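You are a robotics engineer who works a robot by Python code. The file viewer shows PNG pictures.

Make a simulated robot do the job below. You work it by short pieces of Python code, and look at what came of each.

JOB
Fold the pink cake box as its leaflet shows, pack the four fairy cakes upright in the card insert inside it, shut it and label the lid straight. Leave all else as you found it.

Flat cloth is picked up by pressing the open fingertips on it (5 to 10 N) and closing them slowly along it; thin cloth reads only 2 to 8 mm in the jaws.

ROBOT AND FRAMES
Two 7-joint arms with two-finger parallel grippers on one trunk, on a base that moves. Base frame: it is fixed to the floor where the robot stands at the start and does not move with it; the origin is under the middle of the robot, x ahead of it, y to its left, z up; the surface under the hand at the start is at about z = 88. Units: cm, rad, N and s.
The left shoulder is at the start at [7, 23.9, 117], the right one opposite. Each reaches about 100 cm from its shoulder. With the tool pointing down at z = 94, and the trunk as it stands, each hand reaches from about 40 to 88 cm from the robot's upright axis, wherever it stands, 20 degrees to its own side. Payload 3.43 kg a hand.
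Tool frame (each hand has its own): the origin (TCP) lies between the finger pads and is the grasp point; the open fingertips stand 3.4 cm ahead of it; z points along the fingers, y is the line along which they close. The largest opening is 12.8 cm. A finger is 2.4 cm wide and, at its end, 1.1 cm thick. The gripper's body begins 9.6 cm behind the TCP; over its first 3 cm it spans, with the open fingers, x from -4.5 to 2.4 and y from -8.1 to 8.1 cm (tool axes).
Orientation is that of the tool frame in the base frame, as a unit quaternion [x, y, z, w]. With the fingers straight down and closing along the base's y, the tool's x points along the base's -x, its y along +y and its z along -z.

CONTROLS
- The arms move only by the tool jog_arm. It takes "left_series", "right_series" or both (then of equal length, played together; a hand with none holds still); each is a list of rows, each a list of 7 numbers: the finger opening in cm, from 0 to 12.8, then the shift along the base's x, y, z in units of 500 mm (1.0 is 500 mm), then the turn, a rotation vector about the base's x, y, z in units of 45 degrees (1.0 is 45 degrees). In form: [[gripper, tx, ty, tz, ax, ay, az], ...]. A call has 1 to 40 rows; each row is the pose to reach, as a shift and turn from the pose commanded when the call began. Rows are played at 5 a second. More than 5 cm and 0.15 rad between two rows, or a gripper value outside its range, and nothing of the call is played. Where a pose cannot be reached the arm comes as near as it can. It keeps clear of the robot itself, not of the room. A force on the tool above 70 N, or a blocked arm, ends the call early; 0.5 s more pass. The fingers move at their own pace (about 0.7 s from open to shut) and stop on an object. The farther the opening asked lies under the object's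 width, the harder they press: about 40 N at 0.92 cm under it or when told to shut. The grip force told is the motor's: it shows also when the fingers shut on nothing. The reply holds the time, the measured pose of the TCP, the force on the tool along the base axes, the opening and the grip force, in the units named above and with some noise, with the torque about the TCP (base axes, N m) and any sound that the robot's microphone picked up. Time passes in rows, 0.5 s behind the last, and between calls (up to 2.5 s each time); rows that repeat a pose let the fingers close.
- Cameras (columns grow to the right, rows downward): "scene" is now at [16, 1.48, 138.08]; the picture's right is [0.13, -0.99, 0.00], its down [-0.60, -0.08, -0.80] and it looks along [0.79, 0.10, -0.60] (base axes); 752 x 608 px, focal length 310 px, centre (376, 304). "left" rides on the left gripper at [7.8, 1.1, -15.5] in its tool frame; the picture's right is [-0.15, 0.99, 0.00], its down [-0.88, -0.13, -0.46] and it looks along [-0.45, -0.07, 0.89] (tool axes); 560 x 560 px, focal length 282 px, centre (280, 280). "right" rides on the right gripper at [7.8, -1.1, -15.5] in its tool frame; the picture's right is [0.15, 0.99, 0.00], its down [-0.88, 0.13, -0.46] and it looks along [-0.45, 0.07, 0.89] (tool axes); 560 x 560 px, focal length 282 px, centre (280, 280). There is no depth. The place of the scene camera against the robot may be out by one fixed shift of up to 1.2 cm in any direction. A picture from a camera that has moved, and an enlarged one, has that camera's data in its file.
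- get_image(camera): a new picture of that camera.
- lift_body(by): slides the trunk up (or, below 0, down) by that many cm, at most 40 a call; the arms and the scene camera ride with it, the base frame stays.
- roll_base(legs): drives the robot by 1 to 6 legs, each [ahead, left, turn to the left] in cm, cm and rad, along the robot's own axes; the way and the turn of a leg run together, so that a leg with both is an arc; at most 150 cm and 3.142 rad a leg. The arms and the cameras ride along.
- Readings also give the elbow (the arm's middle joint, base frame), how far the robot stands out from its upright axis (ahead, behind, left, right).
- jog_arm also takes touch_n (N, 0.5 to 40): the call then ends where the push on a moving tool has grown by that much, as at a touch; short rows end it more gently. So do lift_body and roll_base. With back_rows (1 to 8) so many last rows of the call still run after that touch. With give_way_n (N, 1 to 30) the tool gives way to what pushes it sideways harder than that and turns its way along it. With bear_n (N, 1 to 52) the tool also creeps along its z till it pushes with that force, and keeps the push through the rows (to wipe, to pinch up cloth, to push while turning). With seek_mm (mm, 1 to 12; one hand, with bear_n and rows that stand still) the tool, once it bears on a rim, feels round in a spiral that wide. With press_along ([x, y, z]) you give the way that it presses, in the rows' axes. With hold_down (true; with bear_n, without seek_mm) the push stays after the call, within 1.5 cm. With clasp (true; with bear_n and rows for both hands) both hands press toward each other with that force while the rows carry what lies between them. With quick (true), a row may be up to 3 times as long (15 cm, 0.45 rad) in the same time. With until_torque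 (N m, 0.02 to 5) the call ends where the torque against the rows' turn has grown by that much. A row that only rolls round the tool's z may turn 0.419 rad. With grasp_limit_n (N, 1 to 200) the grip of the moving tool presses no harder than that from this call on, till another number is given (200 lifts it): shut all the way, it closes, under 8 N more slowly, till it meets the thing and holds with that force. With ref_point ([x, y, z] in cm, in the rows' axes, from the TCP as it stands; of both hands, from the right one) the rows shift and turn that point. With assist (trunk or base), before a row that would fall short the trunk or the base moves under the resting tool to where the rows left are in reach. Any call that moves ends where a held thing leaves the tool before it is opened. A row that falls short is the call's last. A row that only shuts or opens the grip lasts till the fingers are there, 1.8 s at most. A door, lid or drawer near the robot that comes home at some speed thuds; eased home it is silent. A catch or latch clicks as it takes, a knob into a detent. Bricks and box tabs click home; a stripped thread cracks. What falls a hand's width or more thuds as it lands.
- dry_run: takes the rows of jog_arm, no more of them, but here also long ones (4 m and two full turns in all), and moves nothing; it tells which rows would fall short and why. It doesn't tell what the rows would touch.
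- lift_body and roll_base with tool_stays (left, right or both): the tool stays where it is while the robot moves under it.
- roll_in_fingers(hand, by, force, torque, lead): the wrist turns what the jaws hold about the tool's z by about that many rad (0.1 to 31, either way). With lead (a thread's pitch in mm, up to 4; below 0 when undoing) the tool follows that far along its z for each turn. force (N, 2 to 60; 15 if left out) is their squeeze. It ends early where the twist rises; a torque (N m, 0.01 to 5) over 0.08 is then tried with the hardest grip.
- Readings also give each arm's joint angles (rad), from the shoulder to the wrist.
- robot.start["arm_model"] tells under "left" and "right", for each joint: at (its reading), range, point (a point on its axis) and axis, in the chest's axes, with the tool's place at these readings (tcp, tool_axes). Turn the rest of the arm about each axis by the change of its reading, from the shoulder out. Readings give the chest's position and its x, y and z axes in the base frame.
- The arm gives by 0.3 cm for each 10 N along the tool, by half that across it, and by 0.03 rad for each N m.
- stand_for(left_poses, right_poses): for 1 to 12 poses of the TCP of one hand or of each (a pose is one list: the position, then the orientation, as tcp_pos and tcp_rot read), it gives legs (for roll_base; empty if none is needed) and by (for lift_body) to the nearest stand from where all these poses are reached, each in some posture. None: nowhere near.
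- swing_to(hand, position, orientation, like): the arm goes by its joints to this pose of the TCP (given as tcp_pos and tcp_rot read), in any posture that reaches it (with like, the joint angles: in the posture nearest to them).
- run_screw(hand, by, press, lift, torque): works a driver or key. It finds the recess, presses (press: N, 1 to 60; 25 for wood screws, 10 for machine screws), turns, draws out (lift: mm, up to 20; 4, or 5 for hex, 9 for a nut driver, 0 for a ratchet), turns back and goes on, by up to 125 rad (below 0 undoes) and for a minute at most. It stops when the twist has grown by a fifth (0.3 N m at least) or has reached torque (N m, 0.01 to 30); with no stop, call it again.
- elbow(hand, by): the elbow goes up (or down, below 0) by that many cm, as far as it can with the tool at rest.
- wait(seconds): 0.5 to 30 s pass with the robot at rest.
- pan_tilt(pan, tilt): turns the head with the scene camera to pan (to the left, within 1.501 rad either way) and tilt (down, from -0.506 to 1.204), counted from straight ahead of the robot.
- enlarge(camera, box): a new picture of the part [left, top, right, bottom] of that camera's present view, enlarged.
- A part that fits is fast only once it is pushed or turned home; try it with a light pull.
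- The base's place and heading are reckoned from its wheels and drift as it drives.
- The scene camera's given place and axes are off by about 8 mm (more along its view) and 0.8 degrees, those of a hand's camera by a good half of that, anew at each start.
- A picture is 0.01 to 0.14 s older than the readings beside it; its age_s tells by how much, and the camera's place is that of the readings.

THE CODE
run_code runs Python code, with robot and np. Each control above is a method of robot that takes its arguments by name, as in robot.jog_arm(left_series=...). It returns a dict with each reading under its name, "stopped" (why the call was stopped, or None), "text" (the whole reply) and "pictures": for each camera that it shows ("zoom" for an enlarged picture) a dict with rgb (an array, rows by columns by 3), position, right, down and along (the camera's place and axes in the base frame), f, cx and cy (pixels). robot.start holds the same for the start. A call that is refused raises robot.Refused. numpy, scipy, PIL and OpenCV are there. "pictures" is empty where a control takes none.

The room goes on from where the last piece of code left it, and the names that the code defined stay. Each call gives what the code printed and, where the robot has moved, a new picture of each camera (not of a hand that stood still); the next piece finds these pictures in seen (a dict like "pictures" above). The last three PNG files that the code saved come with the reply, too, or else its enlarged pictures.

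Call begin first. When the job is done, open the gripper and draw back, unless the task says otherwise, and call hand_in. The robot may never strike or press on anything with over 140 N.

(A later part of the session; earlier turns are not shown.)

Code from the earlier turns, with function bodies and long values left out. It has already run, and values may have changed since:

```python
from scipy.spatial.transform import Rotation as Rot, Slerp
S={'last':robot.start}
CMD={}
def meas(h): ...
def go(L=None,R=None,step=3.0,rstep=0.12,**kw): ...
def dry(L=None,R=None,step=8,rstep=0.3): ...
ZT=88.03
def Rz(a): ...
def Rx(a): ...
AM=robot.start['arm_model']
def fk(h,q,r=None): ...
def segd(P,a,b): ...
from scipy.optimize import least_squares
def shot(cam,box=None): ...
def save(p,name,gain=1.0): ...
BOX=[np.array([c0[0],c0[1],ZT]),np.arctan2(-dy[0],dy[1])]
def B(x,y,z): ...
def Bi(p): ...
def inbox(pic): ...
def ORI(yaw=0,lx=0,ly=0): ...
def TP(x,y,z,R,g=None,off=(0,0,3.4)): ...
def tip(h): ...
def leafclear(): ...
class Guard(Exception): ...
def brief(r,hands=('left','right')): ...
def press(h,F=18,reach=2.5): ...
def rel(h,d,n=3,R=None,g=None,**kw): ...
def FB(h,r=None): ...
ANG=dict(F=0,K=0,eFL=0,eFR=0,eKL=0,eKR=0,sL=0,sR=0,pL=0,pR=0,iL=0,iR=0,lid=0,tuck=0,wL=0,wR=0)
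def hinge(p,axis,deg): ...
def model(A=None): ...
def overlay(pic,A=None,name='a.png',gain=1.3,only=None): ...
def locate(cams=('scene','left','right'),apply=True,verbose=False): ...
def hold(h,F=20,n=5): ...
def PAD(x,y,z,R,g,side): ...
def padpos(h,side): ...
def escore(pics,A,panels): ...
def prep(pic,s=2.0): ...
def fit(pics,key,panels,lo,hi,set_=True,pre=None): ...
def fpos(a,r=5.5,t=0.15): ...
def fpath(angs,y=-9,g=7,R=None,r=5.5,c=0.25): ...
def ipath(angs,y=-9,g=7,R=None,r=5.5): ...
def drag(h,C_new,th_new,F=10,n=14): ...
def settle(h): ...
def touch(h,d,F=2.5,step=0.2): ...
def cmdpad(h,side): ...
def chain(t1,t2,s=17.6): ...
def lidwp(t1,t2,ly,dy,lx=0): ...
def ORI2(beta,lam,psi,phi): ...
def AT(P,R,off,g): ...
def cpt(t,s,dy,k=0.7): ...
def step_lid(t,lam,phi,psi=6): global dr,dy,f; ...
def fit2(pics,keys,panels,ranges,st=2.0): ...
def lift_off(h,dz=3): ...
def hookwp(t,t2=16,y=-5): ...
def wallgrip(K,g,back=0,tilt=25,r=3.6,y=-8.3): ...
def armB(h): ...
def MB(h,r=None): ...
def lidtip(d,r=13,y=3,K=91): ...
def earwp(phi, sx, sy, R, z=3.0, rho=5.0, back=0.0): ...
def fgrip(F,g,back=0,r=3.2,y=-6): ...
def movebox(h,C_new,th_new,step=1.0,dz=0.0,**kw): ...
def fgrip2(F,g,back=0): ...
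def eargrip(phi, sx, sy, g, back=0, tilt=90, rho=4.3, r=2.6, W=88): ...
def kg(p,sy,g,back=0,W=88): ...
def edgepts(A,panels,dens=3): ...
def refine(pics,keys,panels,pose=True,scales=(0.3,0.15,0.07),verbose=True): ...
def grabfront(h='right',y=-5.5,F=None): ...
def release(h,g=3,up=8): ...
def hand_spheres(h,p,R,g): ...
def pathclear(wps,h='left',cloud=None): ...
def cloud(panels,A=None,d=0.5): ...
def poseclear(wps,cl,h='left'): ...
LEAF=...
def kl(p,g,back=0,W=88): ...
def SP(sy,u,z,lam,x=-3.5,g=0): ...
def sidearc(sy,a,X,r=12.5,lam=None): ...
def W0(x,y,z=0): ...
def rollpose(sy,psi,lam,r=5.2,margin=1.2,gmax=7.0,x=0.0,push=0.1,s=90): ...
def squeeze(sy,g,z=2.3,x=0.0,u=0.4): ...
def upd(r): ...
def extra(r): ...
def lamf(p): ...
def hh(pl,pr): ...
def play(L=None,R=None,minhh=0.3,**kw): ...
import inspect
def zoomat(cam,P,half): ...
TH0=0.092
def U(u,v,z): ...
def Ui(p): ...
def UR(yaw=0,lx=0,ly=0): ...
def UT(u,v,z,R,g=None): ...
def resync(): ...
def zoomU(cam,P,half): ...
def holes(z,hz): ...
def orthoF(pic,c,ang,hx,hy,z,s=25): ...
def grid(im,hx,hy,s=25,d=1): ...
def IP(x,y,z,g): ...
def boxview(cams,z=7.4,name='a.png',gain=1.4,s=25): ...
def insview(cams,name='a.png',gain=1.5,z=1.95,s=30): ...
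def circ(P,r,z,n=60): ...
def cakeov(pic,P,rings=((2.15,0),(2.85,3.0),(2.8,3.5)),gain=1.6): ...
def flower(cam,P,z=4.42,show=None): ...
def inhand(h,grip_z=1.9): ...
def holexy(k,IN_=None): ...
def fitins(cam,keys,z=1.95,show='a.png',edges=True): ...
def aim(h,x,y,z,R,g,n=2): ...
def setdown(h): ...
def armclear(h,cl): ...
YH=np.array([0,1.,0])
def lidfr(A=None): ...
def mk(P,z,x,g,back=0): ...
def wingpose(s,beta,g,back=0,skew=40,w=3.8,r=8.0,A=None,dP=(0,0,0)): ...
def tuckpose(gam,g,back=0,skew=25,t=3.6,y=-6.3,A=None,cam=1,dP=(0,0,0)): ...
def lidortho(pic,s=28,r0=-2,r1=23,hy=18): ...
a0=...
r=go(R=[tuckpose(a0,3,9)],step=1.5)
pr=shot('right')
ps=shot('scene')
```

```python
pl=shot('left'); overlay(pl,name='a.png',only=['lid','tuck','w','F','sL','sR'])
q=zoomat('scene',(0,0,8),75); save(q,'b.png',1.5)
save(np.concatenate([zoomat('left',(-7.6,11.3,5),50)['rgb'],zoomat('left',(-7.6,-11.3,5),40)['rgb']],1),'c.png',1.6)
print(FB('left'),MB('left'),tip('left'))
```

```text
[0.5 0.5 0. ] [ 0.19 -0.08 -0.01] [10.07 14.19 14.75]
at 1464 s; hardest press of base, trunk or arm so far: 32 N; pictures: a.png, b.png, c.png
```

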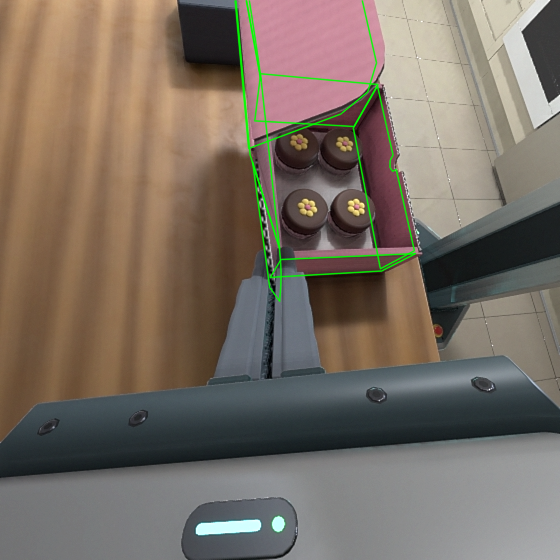

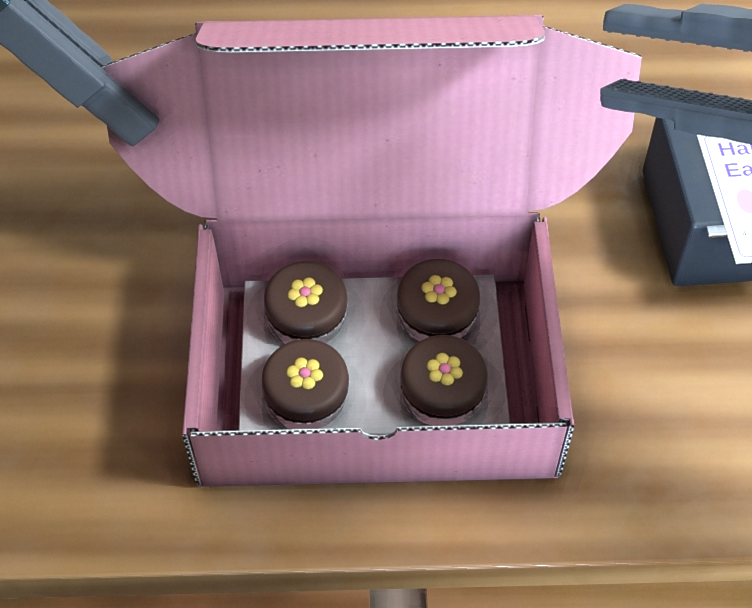

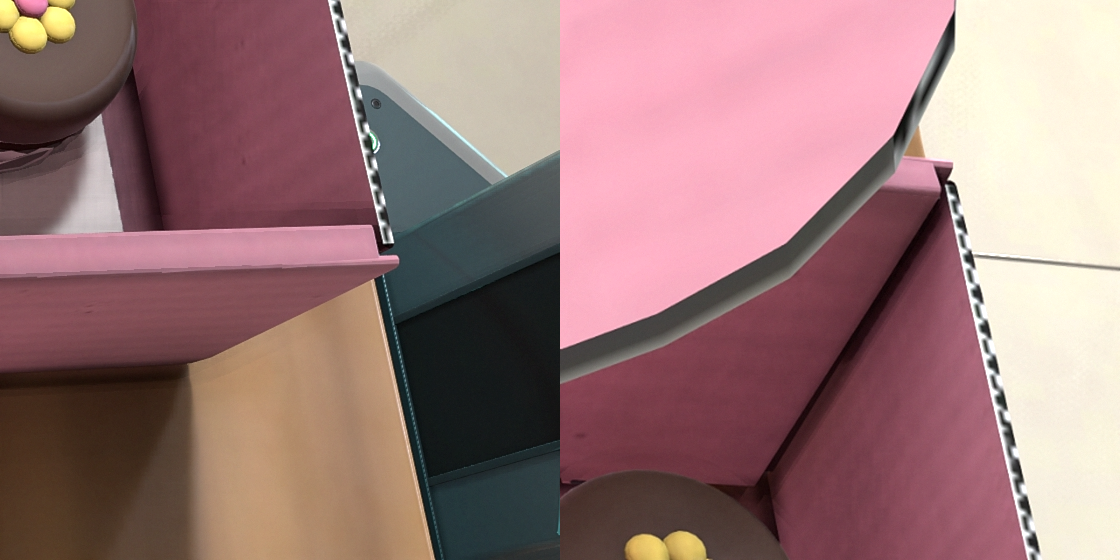

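```python
r=go(L=[wingpose(1,0,.8),wingpose(1,0,1.5),wingpose(1,0,3),wingpose(1,0,3.5)],quiet=True)
LID=cloud(['lid','tuck','wL','wR','K','sL','sR','F'])
WR=[tuckpose(75,3,16),(B(8,-25,27)+[0,0,0],tuckpose(30,3)[1],3.5),wingpose(-1,0,3.5,12),wingpose(-1,0,3.5,6)]
print(pathclear(WR[:3],'right',LID)); dry(R=WR)
r=go(L=[wingpose(1,0,3.5,6)],R=WR); upd(robot.wait(seconds=.5)); print(Ui(r['right_elbow']))
pl=shot('left'); pr=shot('right'); ps=shot('scene')
refine([pl,pr],['K','lid','wL','wR','tuck'],['lid','wL','wR','F','sL','sR','tuck'],pose=True)
overlay(pl,name='a.png',only=['lid','tuck','w','F','sL','sR']); overlay(pr,name='b.png',only=['lid','tuck','w','F','sL','sR'])
```

```text
6.5
every row is in reach
left tip [11.32 18.12 19.33] z [-0.22 -0.64 -0.73] y [-0.96  0.    0.28] F [-0.2 -0.6 -0.5] open 3.46 grip 0.0 q [ 1.3  0.6 -1.5  1.  -0.9  1.3 -1.2] leaf [28.3, 15.5, 16.0]
right tip [ 10.99 -18.15  19.32] z [-0.22  0.64 -0.73] y [ 0.96  0.   -0.29] F [-0.3  0.7 -0.5] open 3.39 grip 0.0 q [ 1.3  0.6 -1.5  1.  -1.   1.4 -1.2] 
[ 43.9658737  -49.41814697  46.94      ]
refine [-0.18 -0.27  0.  ] {'K': 89.0, 'lid': -15.4, 'wL': 0.3, 'wR': -0.3, 'tuck': 70.3}
at 1471 s; hardest press of base, trunk or arm so far: 32 N; pictures: scene, right, left, a.png, b.png
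```

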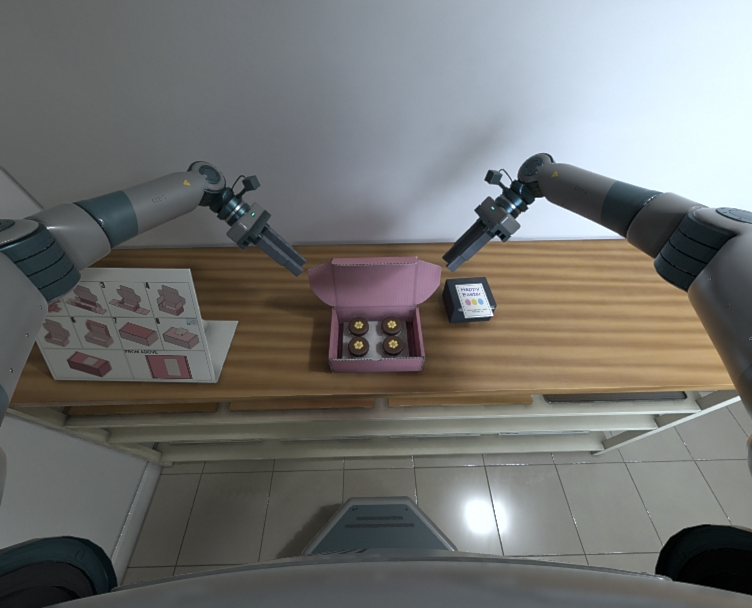

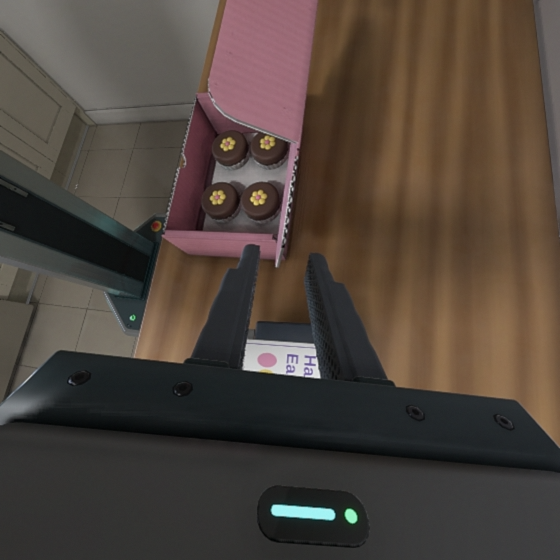

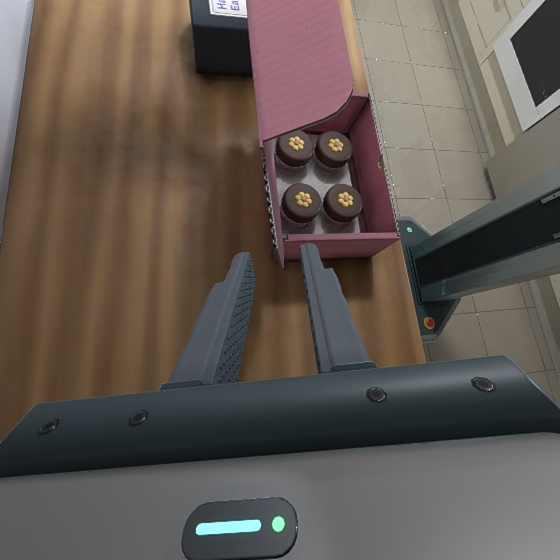

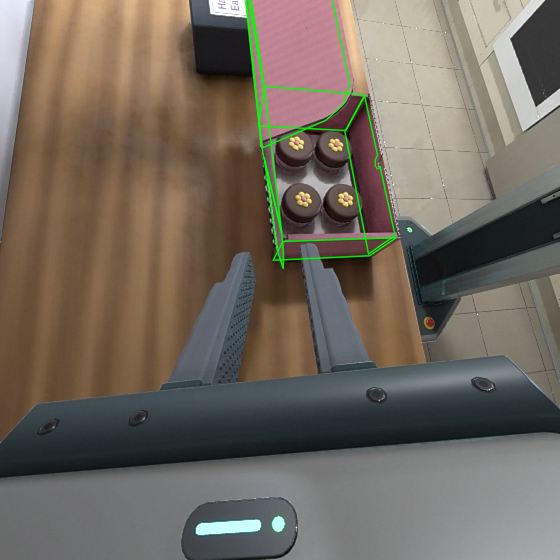

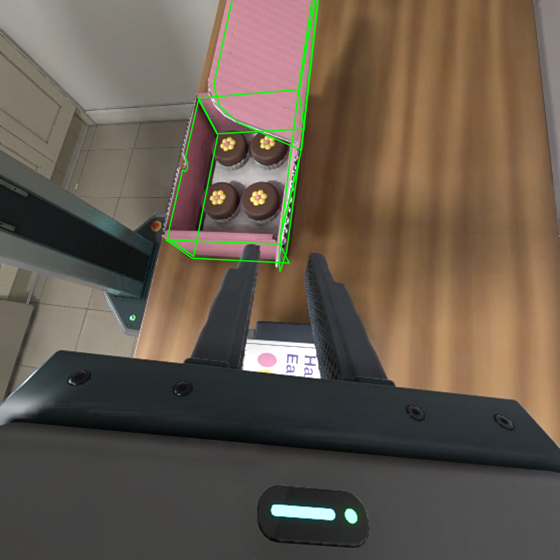

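```python
BOX[0]=B(-0.05,0.08,0)
def Aphi(phi): return {'lid':180-phi-ANG['K']}
PH0=180-ANG['K']-ANG['lid']; print(PH0)
for sk in (40,30):
    seqs={s:[wingpose(s,0,0,0,skew=sk)]+[wingpose(s,b,0,skew=sk) for b in (30,60,90)]+[wingpose(s,90,0,skew=sk,A=Aphi(p)) for p in (90,75,60,48)] for s in (1,-1)}
    print(sk,[round(float(hh(a,b)),1) for a,b in zip(seqs[1],seqs[-1])],poseclear(seqs[1],LEAF))
    dry(L=seqs[1],R=seqs[-1])
    print([Ui(w[0]-w[1].apply([0,0,23.6])).round(0) for w in seqs[1]])
```

```text
106.4
40 [27.3, 25.3, 19.4, 4.7, 4.7, 4.7, 4.7, 4.7] [10.4, 10.4, 15.7, 22.6, 23.8, 24.8, 25.2, 25.0]
left hand would fall short: row 9, 10, 11 (row 9: joint 3, 5 at its end (1 is at the shoulder); short by 0.6 cm and 0.052 rad; another posture of the arm reaches the last pose; with assist the robot looks for a place from which the rows are in reach)
right hand would fall short: row 9, 10, 11 (row 9: joint 3, 5 at its end (1 is at the shoulder); short by 1.1 cm and 0.087 rad; another posture of the arm reaches the last pose; with assist the robot looks for a place from which the rows are in reach)
[array([74., 27., 35.]), array([63., 24., 38.]), array([56., 16., 40.]), array([54.,  6., 41.]), array([45.,  6., 36.]), array([38.,  5., 29.]), array([33.,  5., 21.]), array([31.,  5., 14.])]
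30 [26.9, 24.9, 17.3, 4.7, 4.7, 4.7, 4.7, 4.7] [14.5, 14.5, 17.2, 22.4, 23.4, 24.5, 25.2, 25.2]
left hand would fall short: row 10, 11 (row 10: joint 3, 5 at its end (1 is at the shoulder); short by 1.7 cm and 0.14 rad; another posture of the arm reaches the last pose; with assist the robot looks for a place from which the rows are in reach)
right hand would fall short: row 10, 11 (row 10: joint 3, 5 at its end (1 is at the shoulder); short by 2.4 cm and 0.209 rad; another posture of the arm reaches the last pose; with assist the robot looks for a place from which the rows are in reach)
[array([74., 23., 37.]), array([66., 21., 40.]), array([60., 14., 42.]), array([58.,  6., 42.]), array([48.,  6., 39.]), array([41.,  5., 33.]), array([35.,  5., 26.]), array([32.,  5., 19.])]
at 1471 s; hardest press of base, trunk or arm so far: 32 N; pictures: scene
```

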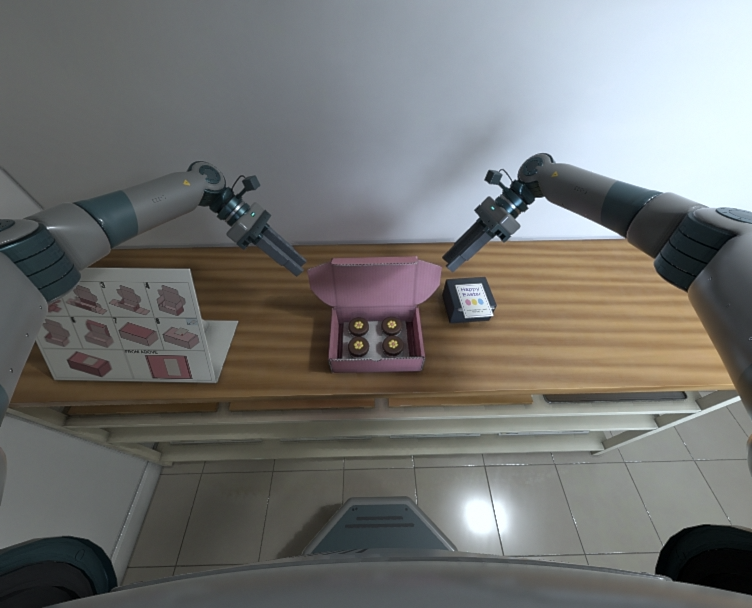

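```python
exec(inspect.getsource(wingpose).replace('skew=40','skew=30') if 'def wingpose' in inspect.getsource(wingpose) else '') if False else None
def wingpose(s,beta,g,back=0,skew=30,w=3.8,r=8.0,A=None,dP=(0,0,0)):
    H,e,n=lidfr(A); b=np.radians(beta); k=np.radians(skew); d=s*YH*np.cos(b)+n*np.sin(b)
    return mk(H+r*e+s*10.47*YH+w*d+np.array(dP),-(np.sin(k)*d+np.cos(k)*e),-np.cos(k)*d+np.sin(k)*e,g,back)
go(L=[wingpose(1,0,3.5,6.5)],R=[wingpose(-1,0,3.5,6.5)],quiet=True)
r=go(L=[wingpose(1,0,3.5,0)],R=[wingpose(-1,0,3.5,0)],step=1,touch_n=4); upd(robot.wait(seconds=.5))
for h in ('left','right'): print(h,(Rz(-BOX[1]).apply(meas(h)[0]-CMD[h][0])).round(2))
r=go(L=[wingpose(1,0,1.5),wingpose(1,0,.8)]+[wingpose(1,0,0)]*6,R=[wingpose(-1,0,1.5),wingpose(-1,0,.8)]+[wingpose(-1,0,0)]*6,grasp_limit_n=22)
a0=0
for a1 in (20,45):
    aa=list(np.linspace(a0,a1,int((a1-a0)/4)+1)[1:])+[a1]*2; a0=a1
    r=go(L=[wingpose(1,a,0) for a in aa],R=[wingpose(-1,a,0) for a in aa],quiet=True,touch_n=18)
    print(a1,FB('right'),MB('right'),FB('left'),MB('left'),leafclear())
    if r['stopped']: break
```

```text
left tip [ 9.81 14.34 14.85] z [-0.25 -0.5  -0.83] y [-0.96 -0.    0.28] F [ 0.4 -0.1 -0.3] open 3.46 grip 0.1 q [ 1.3  0.5 -1.6  1.1 -1.1  1.3 -1.1] leaf [27.0, 16.2, 19.5]
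right tip [  9.8  -14.34  14.86] z [-0.25  0.5  -0.83] y [ 0.96  0.   -0.29] F [ 1.2  0.5 -0.7] open 3.39 grip 0.0 q [ 1.3  0.5 -1.6  1.  -1.1  1.3 -1.1] 
left [-0.23  0.07 -0.05]
right [-0.21 -0.04 -0.05]
left tip [ 9.87 14.29 14.85] z [-0.25 -0.5  -0.83] y [-0.96 -0.    0.29] F [-0.1  0.1  0.2] open 0.22 grip 21.3 q [ 1.3  0.5 -1.6  1.1 -1.1  1.3 -1.1] leaf [26.9, 16.1, 19.5]
right tip [  9.83 -14.3   14.84] z [-0.25  0.5  -0.83] y [ 0.96 -0.   -0.28] F [ 0.1  0.1 -0.3] open 0.22 grip 21.3 q [ 1.3  0.5 -1.6  1.  -1.1  1.3 -1.1] 
20 [0.  1.2 0.8] [ 0.07 -0.04  0.07] [-0.5 -0.5 -1.3] [-0.01 -0.1  -0.08] [30.2, 17.6, 18.9]
45 [ 1.  -2.2  1.6] [0.07 0.01 0.04] [-0.3  1.6 -2.1] [ 0.05 -0.07 -0.06] [33.0, 21.6, 21.9]
at 1484 s; hardest press of base, trunk or arm so far: 32 N; pictures: scene, right, left
```

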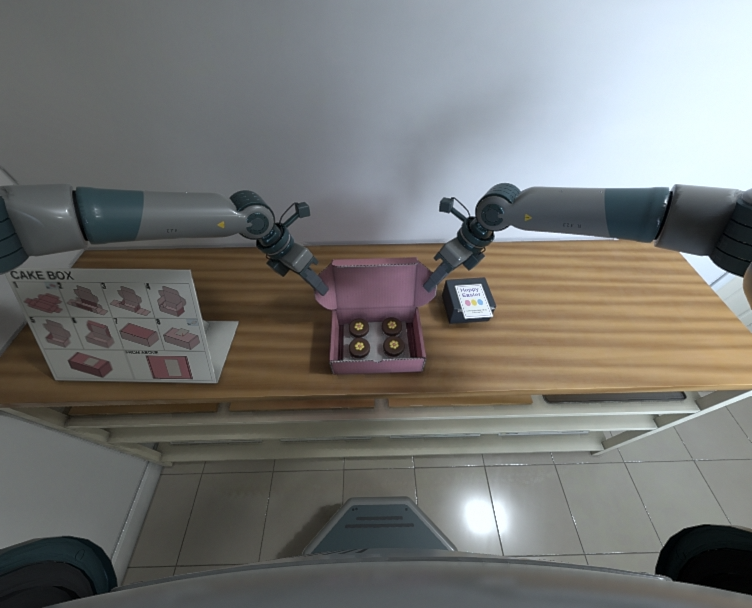

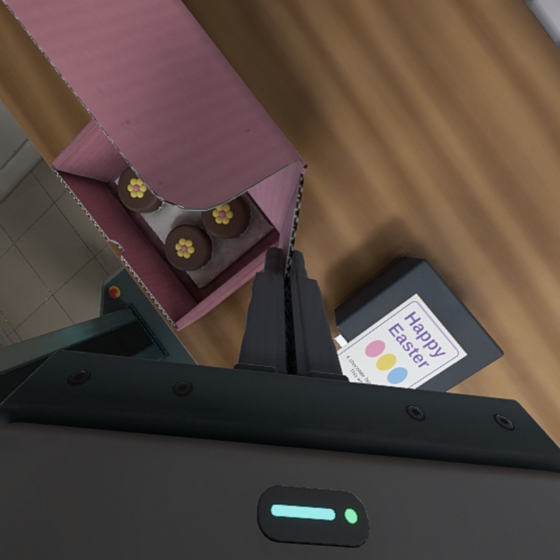

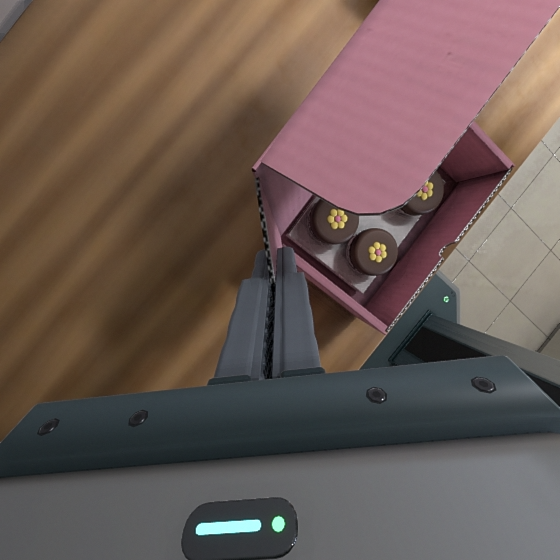

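```python
a1=70; aa=list(np.linspace(a0,a1,7)[1:])+[a1]*2; a0=a1
r=go(L=[wingpose(1,a,0) for a in aa],R=[wingpose(-1,a,0) for a in aa],quiet=True,touch_n=18)
print(a1,FB('right'),MB('right'),FB('left'),MB('left'),leafclear())
t0={h:tip(h) for h in ('left','right')}
r=upd(robot.roll_base(legs=[[-12,0,0.0]],tool_stays='both')); print(extra(r),r['stopped'],Ui([*r['robot x, y, heading'][:2],ZT]))
for h in ('left','right'): print(h,tip(h)-t0[h],FB(h),MB(h))
seqs={s:[wingpose(s,b,0) for b in (80,91)]+[wingpose(s,91,0,A=Aphi(p)) for p in (90,75,60,48,42)] for s in (1,-1)}
dry(L=seqs[1],R=seqs[-1])
```

```text
70 [-0.4 -0.6  2.4] [ 0.06 -0.01  0.08] [-0.3  0.1 -1.9] [ 0.13 -0.03 -0.1 ] [33.1, 25.9, 26.6]
[] None [-11.03609802  -4.56541788   0.        ]
left [ 0.16 -0.13 -0.05] [-0.   0.7 -2.4] [ 0.08  0.01 -0.05]
right [ 0.18 -0.09  0.05] [-2.2 -1.3  6.2] [0.01 0.17 0.15]
left hand would fall short: row 5, 6, 7 (row 5: joint 3, 5 at its end (1 is at the shoulder); short by 1.1 cm and 0.087 rad; another posture of the arm reaches the last pose; with assist the robot looks for a place from which the rows are in reach)
right hand would fall short: row 5, 6, 7 (row 5: joint 5 at its end (1 is at the shoulder); short by 2.1 cm and 0.175 rad; another posture of the arm reaches the last pose; with assist the robot looks for a place from which the rows are in reach)
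at 1489 s; hardest press of base, trunk or arm so far: 32 N; pictures: scene, right, left
```

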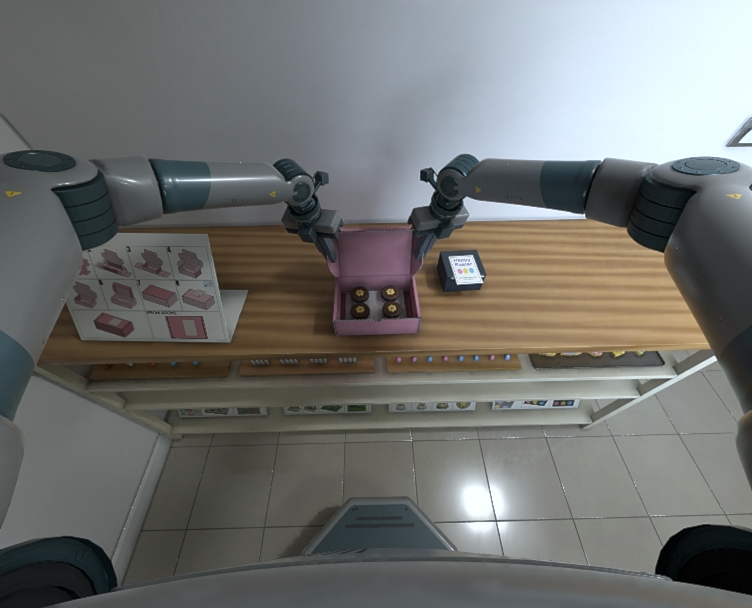

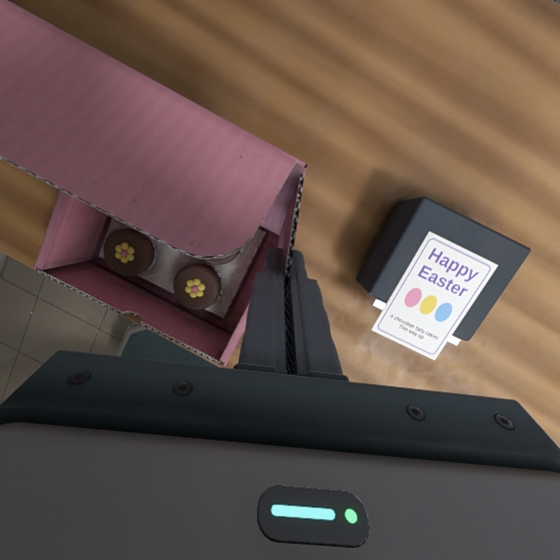

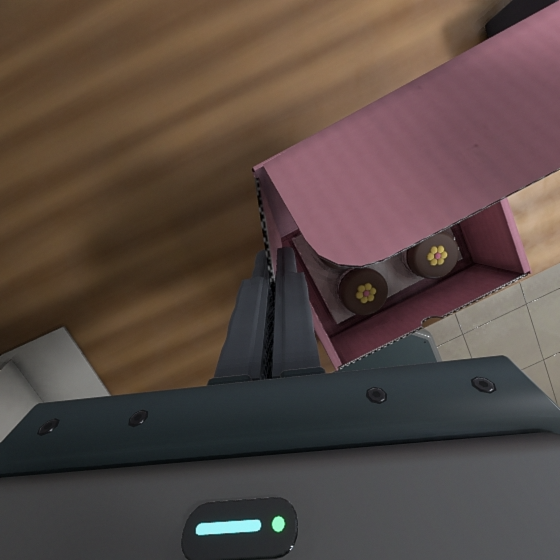

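```python
def ik(h,w,q0,dz=0,du=0,ez=None):
    r=dict(S['last']); r['chest position']=np.array(r['chest position'])+[du*np.cos(TH0),du*np.sin(TH0),dz]
    lim=np.array(AM[h]['range'])
    def res(q):
        pts,Rm=fk(h,q,r); e=[pts[7]-w[0],20*(Rot.from_matrix(Rm)*w[1].inv()).as_rotvec(),0.02*(q-q0)]
        if ez is not None: e.append([0.2*(pts[3][2]-ZT-ez)])
        return np.concatenate(e)
    s=least_squares(res,np.clip(q0,lim[:,0]+1e-3,lim[:,1]-1e-3),bounds=(lim[:,0],lim[:,1]))
    pts,_=fk(h,s.x,r); return s.x,np.linalg.norm(s.fun[:6]),pts
for dz,ezs in ((0,(45,42,36,30,26,24)),(-10,(40,36,30,26,22,20)),(-18,(34,32,28,24,20,18))):
    q=np.array(S['last']['left_joint angles']); print('trunk',dz)
    for w,ez in zip(seqs[1][1:],ezs):
        q,e,pts=ik('left',w,q,dz,0,ez); print('  ',q.round(2),round(e,2),Ui(pts[3]).round(0),round(segd(LEAF,pts[3],pts[5]),1))
```

```text
trunk 0
   [ 1.25  0.35 -1.43  1.3  -2.07  1.39  1.  ] 0.0 [36. 31. 45.] 29.1
   [ 1.16  0.46 -1.48  1.65 -2.45  1.34  1.3 ] 0.0 [33. 35. 42.] 30.0
   [ 1.01  0.5  -1.49  1.81 -2.86  1.36  1.46] 0.2 [30. 37. 37.] 31.4
   [ 1.44  0.23 -2.32  1.8  -2.86  1.41  2.28] 2.63 [38. 27. 50.] 34.2
   [ 1.41  0.01 -2.57  1.7  -2.86  1.62  2.6 ] 3.98 [38. 18. 48.] 36.8
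   [ 1.35 -0.02 -2.57  1.62 -2.86  1.7   2.62] 5.18 [37. 17. 45.] 36.8
trunk -10
   [ 1.37  0.37 -1.37  1.38 -1.99  1.54  1.01] 0.0 [37. 32. 40.] 26.8
   [ 1.26  0.47 -1.36  1.74 -2.34  1.51  1.25] 0.0 [34. 36. 36.] 27.6
   [ 1.08  0.51 -1.34  1.95 -2.75  1.54  1.36] 0.0 [31. 37. 30.] 28.2
   [ 1.33  0.49 -1.83  2.   -2.86  1.5   1.8 ] 2.44 [34. 37. 37.] 29.2
   [ 1.6   0.05 -2.57  1.94 -2.86  1.68  2.62] 2.56 [39. 20. 46.] 34.5
   [ 1.54  0.01 -2.57  1.88 -2.86  1.79  2.64] 3.63 [39. 18. 44.] 34.0
trunk -18
   [ 1.41  0.35 -1.21  1.39 -1.99  1.71  0.98] 0.0 [37. 31. 34.] 24.9
   [ 1.35  0.47 -1.29  1.77 -2.23  1.62  1.23] 0.0 [35. 36. 32.] 25.6
   [ 1.25  0.52 -1.34  2.01 -2.58  1.62  1.38] 0.0 [33. 38. 28.] 25.8
   [ 1.29  0.54 -1.6   2.12 -2.86  1.6   1.63] 1.11 [33. 39. 29.] 26.5
   [ 1.63  0.29 -2.23  2.1  -2.86  1.7   2.25] 2.87 [38. 29. 40.] 28.7
   [ 1.7   0.04 -2.57  2.05 -2.86  1.8   2.65] 2.43 [39. 19. 43.] 32.8
at 1489 s; hardest press of base, trunk or arm so far: 32 N; pictures: none, as the robot has not moved
```

```python
def both(poses,**kw):
    kw.setdefault('quiet',True); kw.setdefault('touch_n',15)
    r=go(L=[wingpose(1,b,0,A=Aphi(p),dP=DP[1]) for b,p in poses],R=[wingpose(-1,b,0,A=Aphi(p),dP=DP[-1]) for b,p in poses],**kw)
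    b,p=poses[-1]
    for s,h in ((1,'left'),(-1,'right')):
        w=wingpose(s,b,0,A=Aphi(p)); print(' ',h,poses[-1],'err',(tip(h)-Bi(w[0]+w[1].apply([0,0,3.4]))).round(2),'F',FB(h),'M',MB(h),'q',np.round(r[h+'_joint angles'],1))
    return r
DP={1:np.zeros(3),-1:np.zeros(3)}
r=both([(b,PH0) for b in (74,78,82,85,88,91,91,91)])
r=upd(robot.lift_body(by=-15,tool_stays='both')); print(extra(r),r['stopped'],r['chest position'])
r=both([(91,PH0)]*3)
dry(L=[wingpose(1,91,0,A=Aphi(p)) for p in (90,80,70,60)],R=[wingpose(-1,91,0,A=Aphi(p)) for p in (90,80,70,60)])
save(np.concatenate([zoomat('left',(6,10.8,7.5),45)['rgb'],zoomat('right',(6,-10.8,7.5),45)['rgb']],1),'a.png',1.5)
save(zoomat('scene',(3,0,11),60),'b.png',1.4)
```

```text
left (91, 106.4) err [ 0.04 -0.07 -0.06] F [-0.2  0.9 -0.7] M [ 0.1   0.11 -0.01] q [ 1.5  0.3 -1.9  1.3 -1.7  1.1  1.1]
  right (91, 106.4) err [-0.13 -0.12  0.09] F [-1.4 -0.6  0.2] M [-0.04  0.01  0.07] q [ 1.5  0.3 -1.8  1.3 -1.8  1.1  1. ]
[] None [-13.15, -28.48, 130.55]
  left (91, 106.4) err [ 0.05 -0.11 -0.05] F [-0.8 -0.1 -1.1] M [ 0.04 -0.08 -0.05] q [ 1.7  0.4 -1.9  1.4 -1.6  1.3  1.1]
  right (91, 106.4) err [-0.06 -0.01  0.17] F [0.2 0.7 1.8] M [-0.02  0.03  0.11] q [ 1.7  0.4 -1.8  1.4 -1.6  1.3  1. ]
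every row is in reach
at 1495 s; hardest press of base, trunk or arm so far: 32 N; pictures: scene, right, left, a.png, b.png
```

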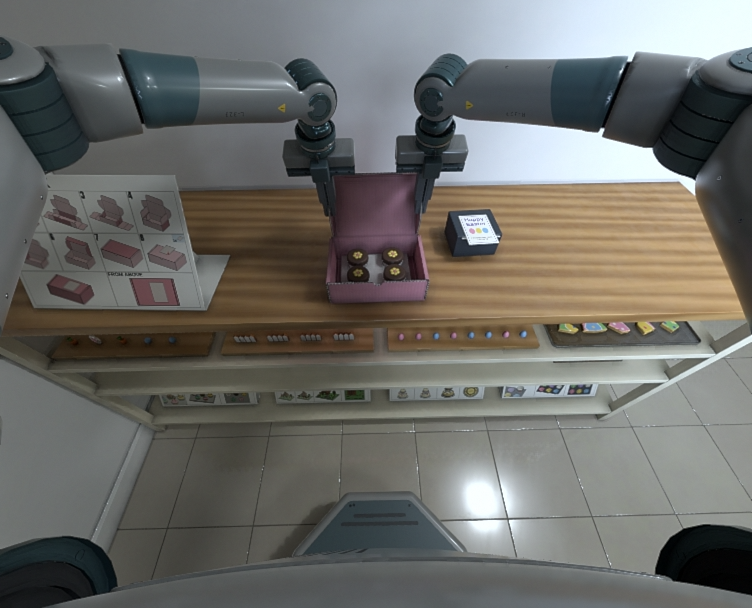

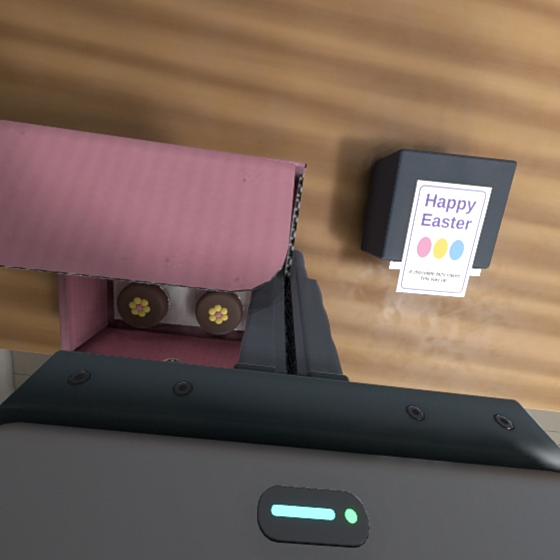

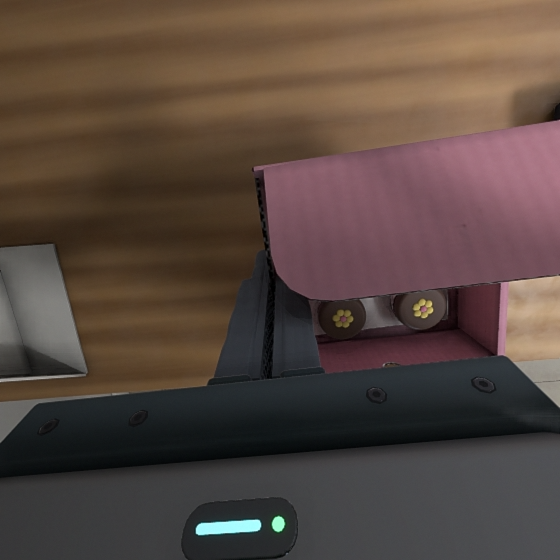

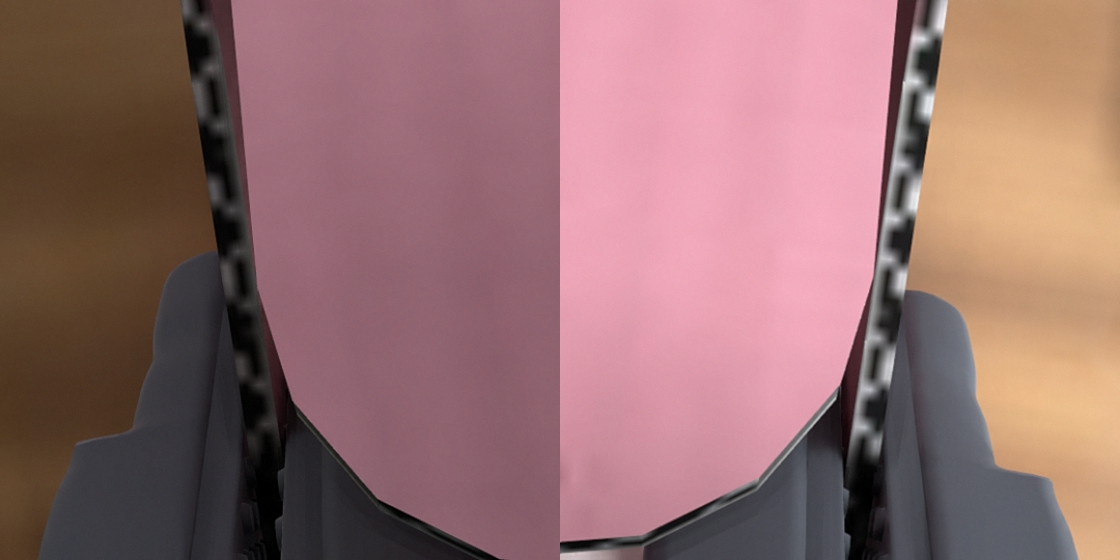

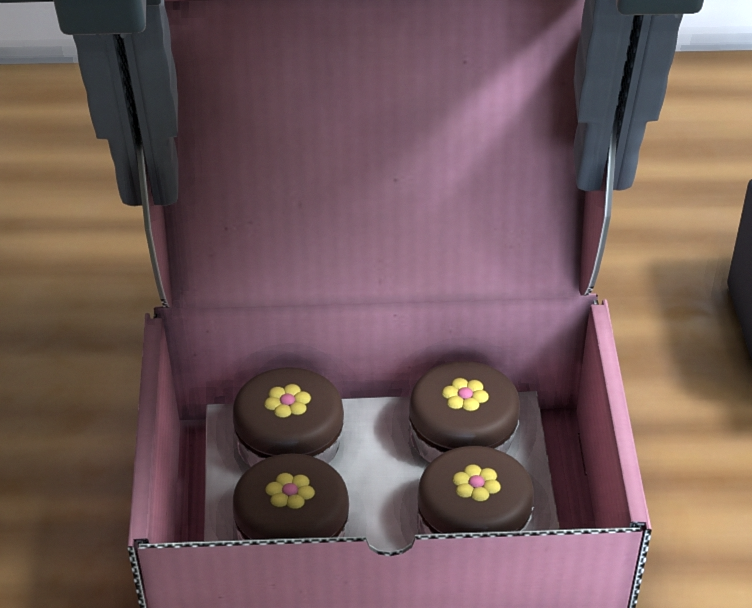

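```python
p0_=PH0; ims=[]
for p1_ in (92,80,70):
    r=both([(91,p) for p in np.linspace(p0_,p1_,6)[1:]]+[(91,p1_)]*2); p0_=p1_
    ims.append(zoomat('scene',(3,0,8),55)['rgb'])
    if r['stopped']: break
save(np.concatenate(ims[-2:],1),'b.png',1.4)
```

```text
left (91, 92) err [ 0.08  0.04 -0.17] F [ 0.6 -0.9 -1. ] M [-0.02  0.05 -0.11] q [ 1.8  0.4 -1.9  1.7 -1.9  1.2  1.4]
  right (91, 92) err [-0.11 -0.08  0.12] F [0.5 1.5 3. ] M [-0.05 -0.01  0.12] q [ 1.7  0.5 -1.8  1.7 -2.   1.2  1.3]
  left (91, 80) err [ 0.06  0.02 -0.1 ] F [-1.8  1.   0.3] M [ 0.02 -0.58 -0.05] q [ 1.7  0.5 -2.   1.9 -2.3  1.2  1.8]
  right (91, 80) err [-0.15 -0.05  0.01] F [0.8 0.4 1.9] M [-0.05  0.37  0.05] q [ 1.6  0.5 -1.9  1.9 -2.3  1.2  1.6]
  left (91, 70) err [ 0.01 -0.01 -0.1 ] F [0.4 0.2 3. ] M [ 0.07  0.31 -0.05] q [ 1.6  0.5 -2.   2.  -2.6  1.3  1.9]
  right (91, 70) err [-0.17 -0.1   0.07] F [ 0.4  1.  -2.5] M [-0.14 -0.27  0.06] q [ 1.5  0.5 -1.9  2.  -2.7  1.3  1.8]
at 1500 s; hardest press of base, trunk or arm so far: 32 N; pictures: scene, right, left, b.png
```

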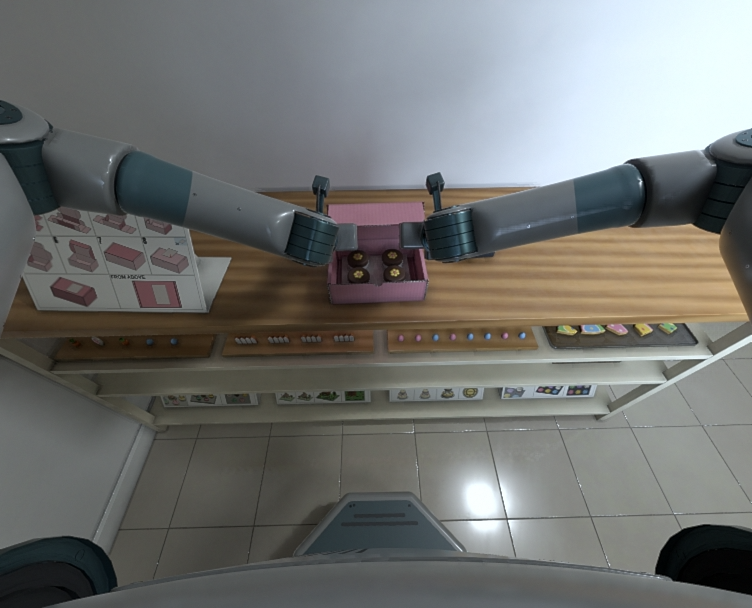

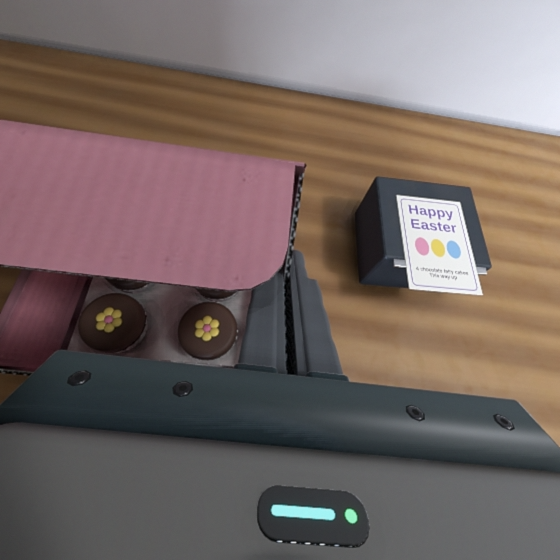

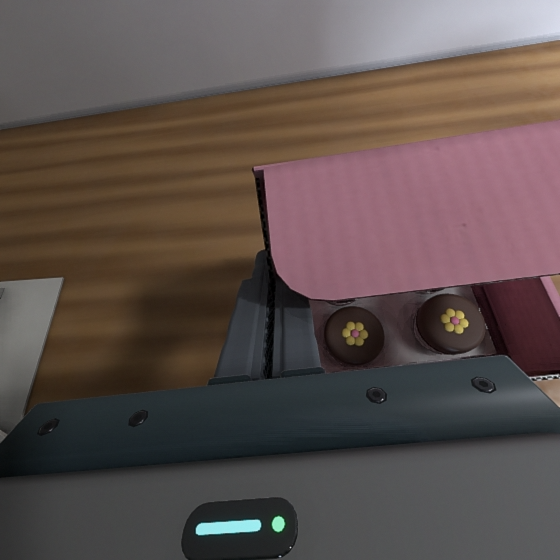

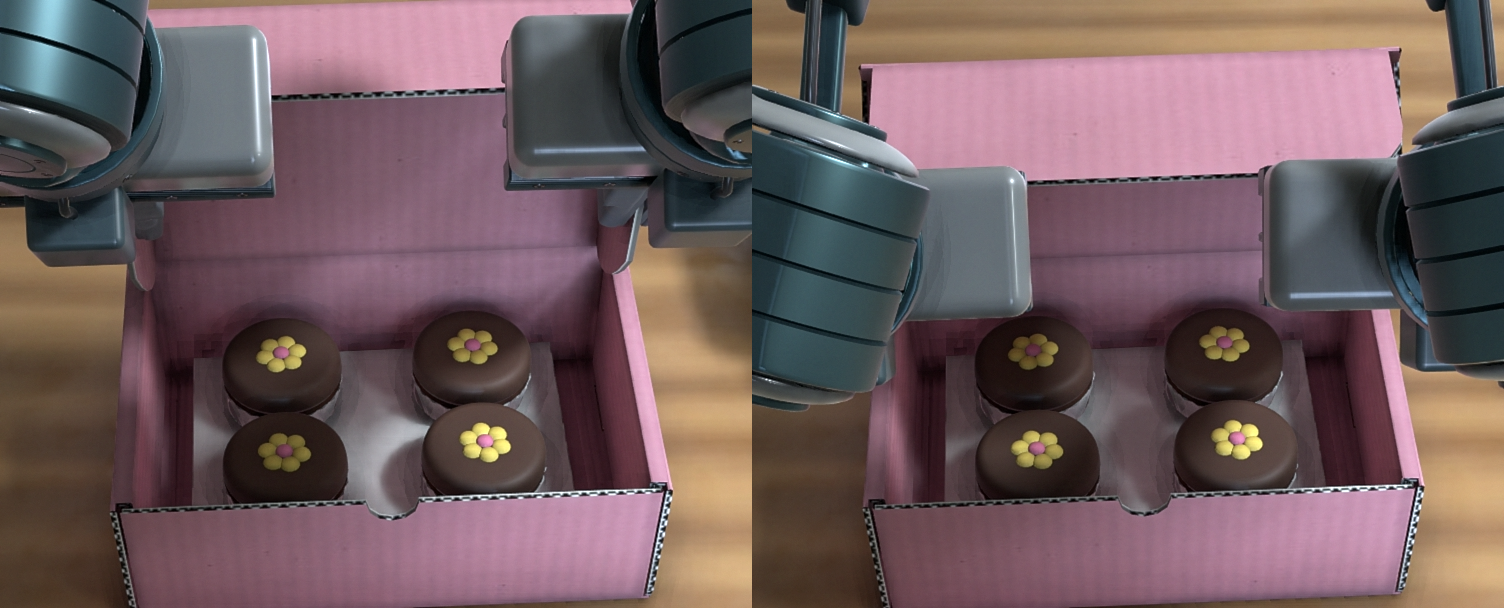

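```python
r=upd(robot.lift_body(by=-19,tool_stays='both')); print(extra(r),r['stopped'],r['chest position'],Ui(r['left_elbow']),Ui(r['right_elbow']),leafclear())
r=both([(91,70)]*3)
d=dry(L=[wingpose(1,91,0,A=Aphi(p)) for p in (62,55,50,45)],R=[wingpose(-1,91,0,A=Aphi(p)) for p in (62,55,50,45)])
if 'every row' in d['text']:
  for p1_ in (60,52,45):
    r=both([(91,p) for p in np.linspace(p0_,p1_,5)[1:]]+[(91,p1_)]*2); p0_=p1_
    if r['stopped']: break
r=upd(robot.pan_tilt(pan=0,tilt=0.55)); print(Ui(r['left_elbow']),Ui(r['right_elbow']))
save(zoomat('scene',(3,0,8),70),'b.png',1.4)
```

```text
[] None [-13.46, -28.49, 112.72] [32.18693439 37.5618271  38.57      ] [ 32.31061165 -48.50350683  35.5       ] [32.4, 30.9, 30.8]
  left (91, 70) err [-0.04  0.01 -0.09] F [ 0.1 -0.5  2.6] M [ 0.08  0.15 -0.05] q [ 2.   0.5 -1.9  2.1 -2.2  1.4  1.7]
  right (91, 70) err [-0.18 -0.09  0.08] F [ 0.4  1.9 -1.8] M [-0.12 -0.05  0.05] q [ 1.9  0.6 -1.8  2.1 -2.2  1.4  1.6]
every row is in reach
  left (91, 60) err [0.14 0.04 0.06] F [1.7 0.1 6.1] M [ 0.08 -0.03 -0.05] q [ 1.9  0.5 -1.9  2.2 -2.5  1.5  1.9]
  right (91, 60) err [-0.2  -0.05  0.17] F [-0.5  0.4 -1.4] M [-0.02 -0.23  0.08] q [ 1.8  0.6 -1.8  2.2 -2.5  1.5  1.8]
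  left (91, 52) err [ 0.01 -0.1  -0.  ] F [1.2 1.  5.6] M [ 0.06  0.06 -0.04] q [ 1.8  0.5 -2.   2.3 -2.7  1.6  2. ]
  right (91, 52) err [-0.26 -0.09 -0.01] F [ 1.  -1.3 -1.3] M [-0.07 -0.29 -0.04] q [ 1.7  0.6 -1.9  2.3 -2.8  1.6  1.9]
  left (91, 45) err [0.16 0.11 0.13] F [ 0.9 -0.3  6.4] M [0.02 0.04 0.04] q [ 1.9  0.4 -2.2  2.3 -2.9  1.7  2.2]
  right (91, 45) err [-0.28  0.08 -0.02] F [-0.3  2.2 -3.6] M [-0.12 -0.19  0.04] q [ 2.   0.3 -2.4  2.3 -2.9  1.6  2.4]
[35.36101923 33.43276117 35.01      ] [ 34.03488332 -40.04614985  40.55      ]
at 1510 s; hardest press of base, trunk or arm so far: 32 N; pictures: scene, right, left, b.png
```

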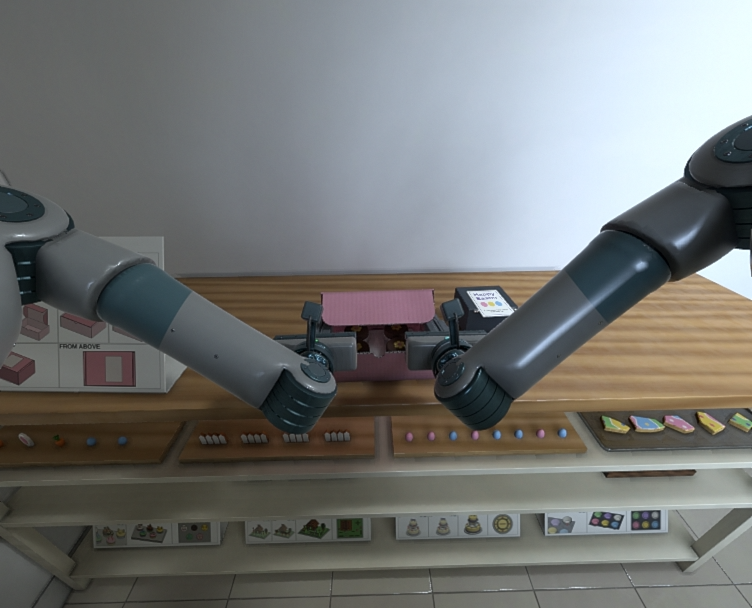

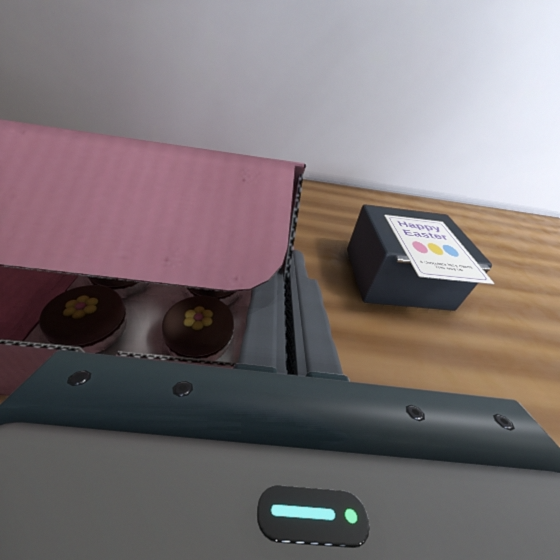

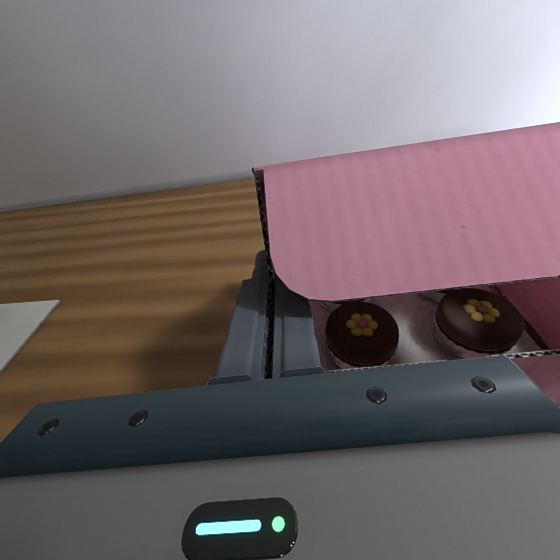

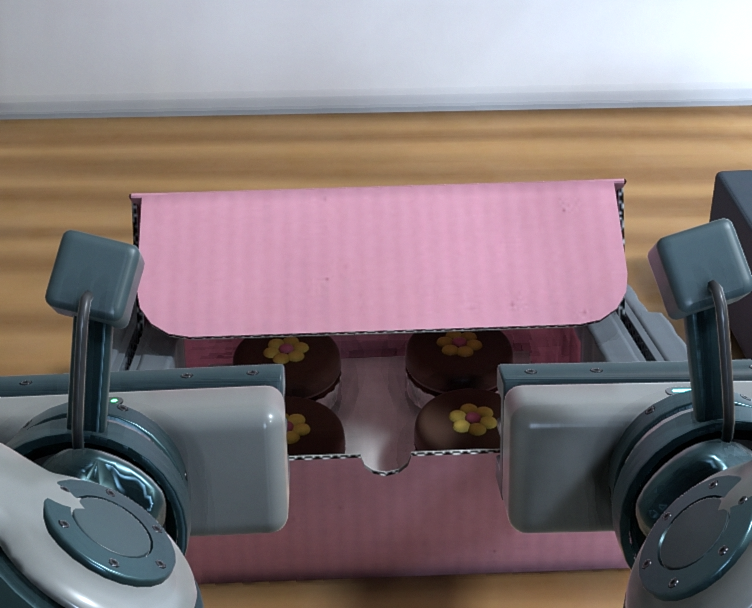

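```python
def lidtorque(sec=2):
    r=upd(robot.wait(seconds=sec)); H,_,_=lidfr(); t=0
    for h in ('left','right'):
        P=Bi(meas(h)[0])-H; F=Rz(-BOX[1]).apply(r[h+'_wrist_force']); M=Rz(-BOX[1]).apply(r[h+'_moment'])
        t+=M[1]+np.cross(P/100,F)[1]
    return round(t,2)
print(45,[lidtorque(5) for i in range(4)])
for p1_ in (51,57,63):
    r=both([(91,p) for p in np.linspace(p0_,p1_,4)[1:]]+[(91,p1_)]*2); p0_=p1_
    t=lidtorque(2); print(p1_,t)
    if t<0.06: break
```

```text
45 [np.float64(0.11), np.float64(0.13), np.float64(0.17), np.float64(0.29)]
  left (91, 51) err [ 0.03 -0.02  0.02] F [ 0.6 -0.5  4. ] M [ 0.11 -0.17  0.02] q [ 1.9  0.4 -2.1  2.3 -2.7  1.6  2.1]
  right (91, 51) err [-0.14 -0.13 -0.01] F [ 0.7  1.1 -2.6] M [-0.15  0.06 -0.01] q [ 2.   0.4 -2.2  2.3 -2.7  1.5  2.2]
51 0.06
  left (91, 57) err [-0.   -0.16 -0.04] F [-0.3 -0.8  2.3] M [ 0.08 -0.24 -0.05] q [ 2.   0.4 -2.1  2.2 -2.5  1.5  2.1]
  right (91, 57) err [-0.15 -0.2   0.  ] F [-0.2  0.3 -1.8] M [-0.02  0.11  0.09] q [ 2.1  0.4 -2.2  2.2 -2.6  1.3  2.1]
57 0.08
  left (91, 63) err [-0.05  0.01 -0.01] F [-1.3 -2.8  2.4] M [ 0.17 -0.16 -0.07] q [ 2.   0.5 -2.   2.2 -2.4  1.4  2. ]
  right (91, 63) err [-0.22 -0.08  0.07] F [-0.6  1.3 -1. ] M [-0.08  0.04  0.11] q [ 2.1  0.4 -2.2  2.2 -2.4  1.2  2. ]
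63 -0.11
at 1541 s; hardest press of base, trunk or arm so far: 32 N; pictures: scene, right, left
```

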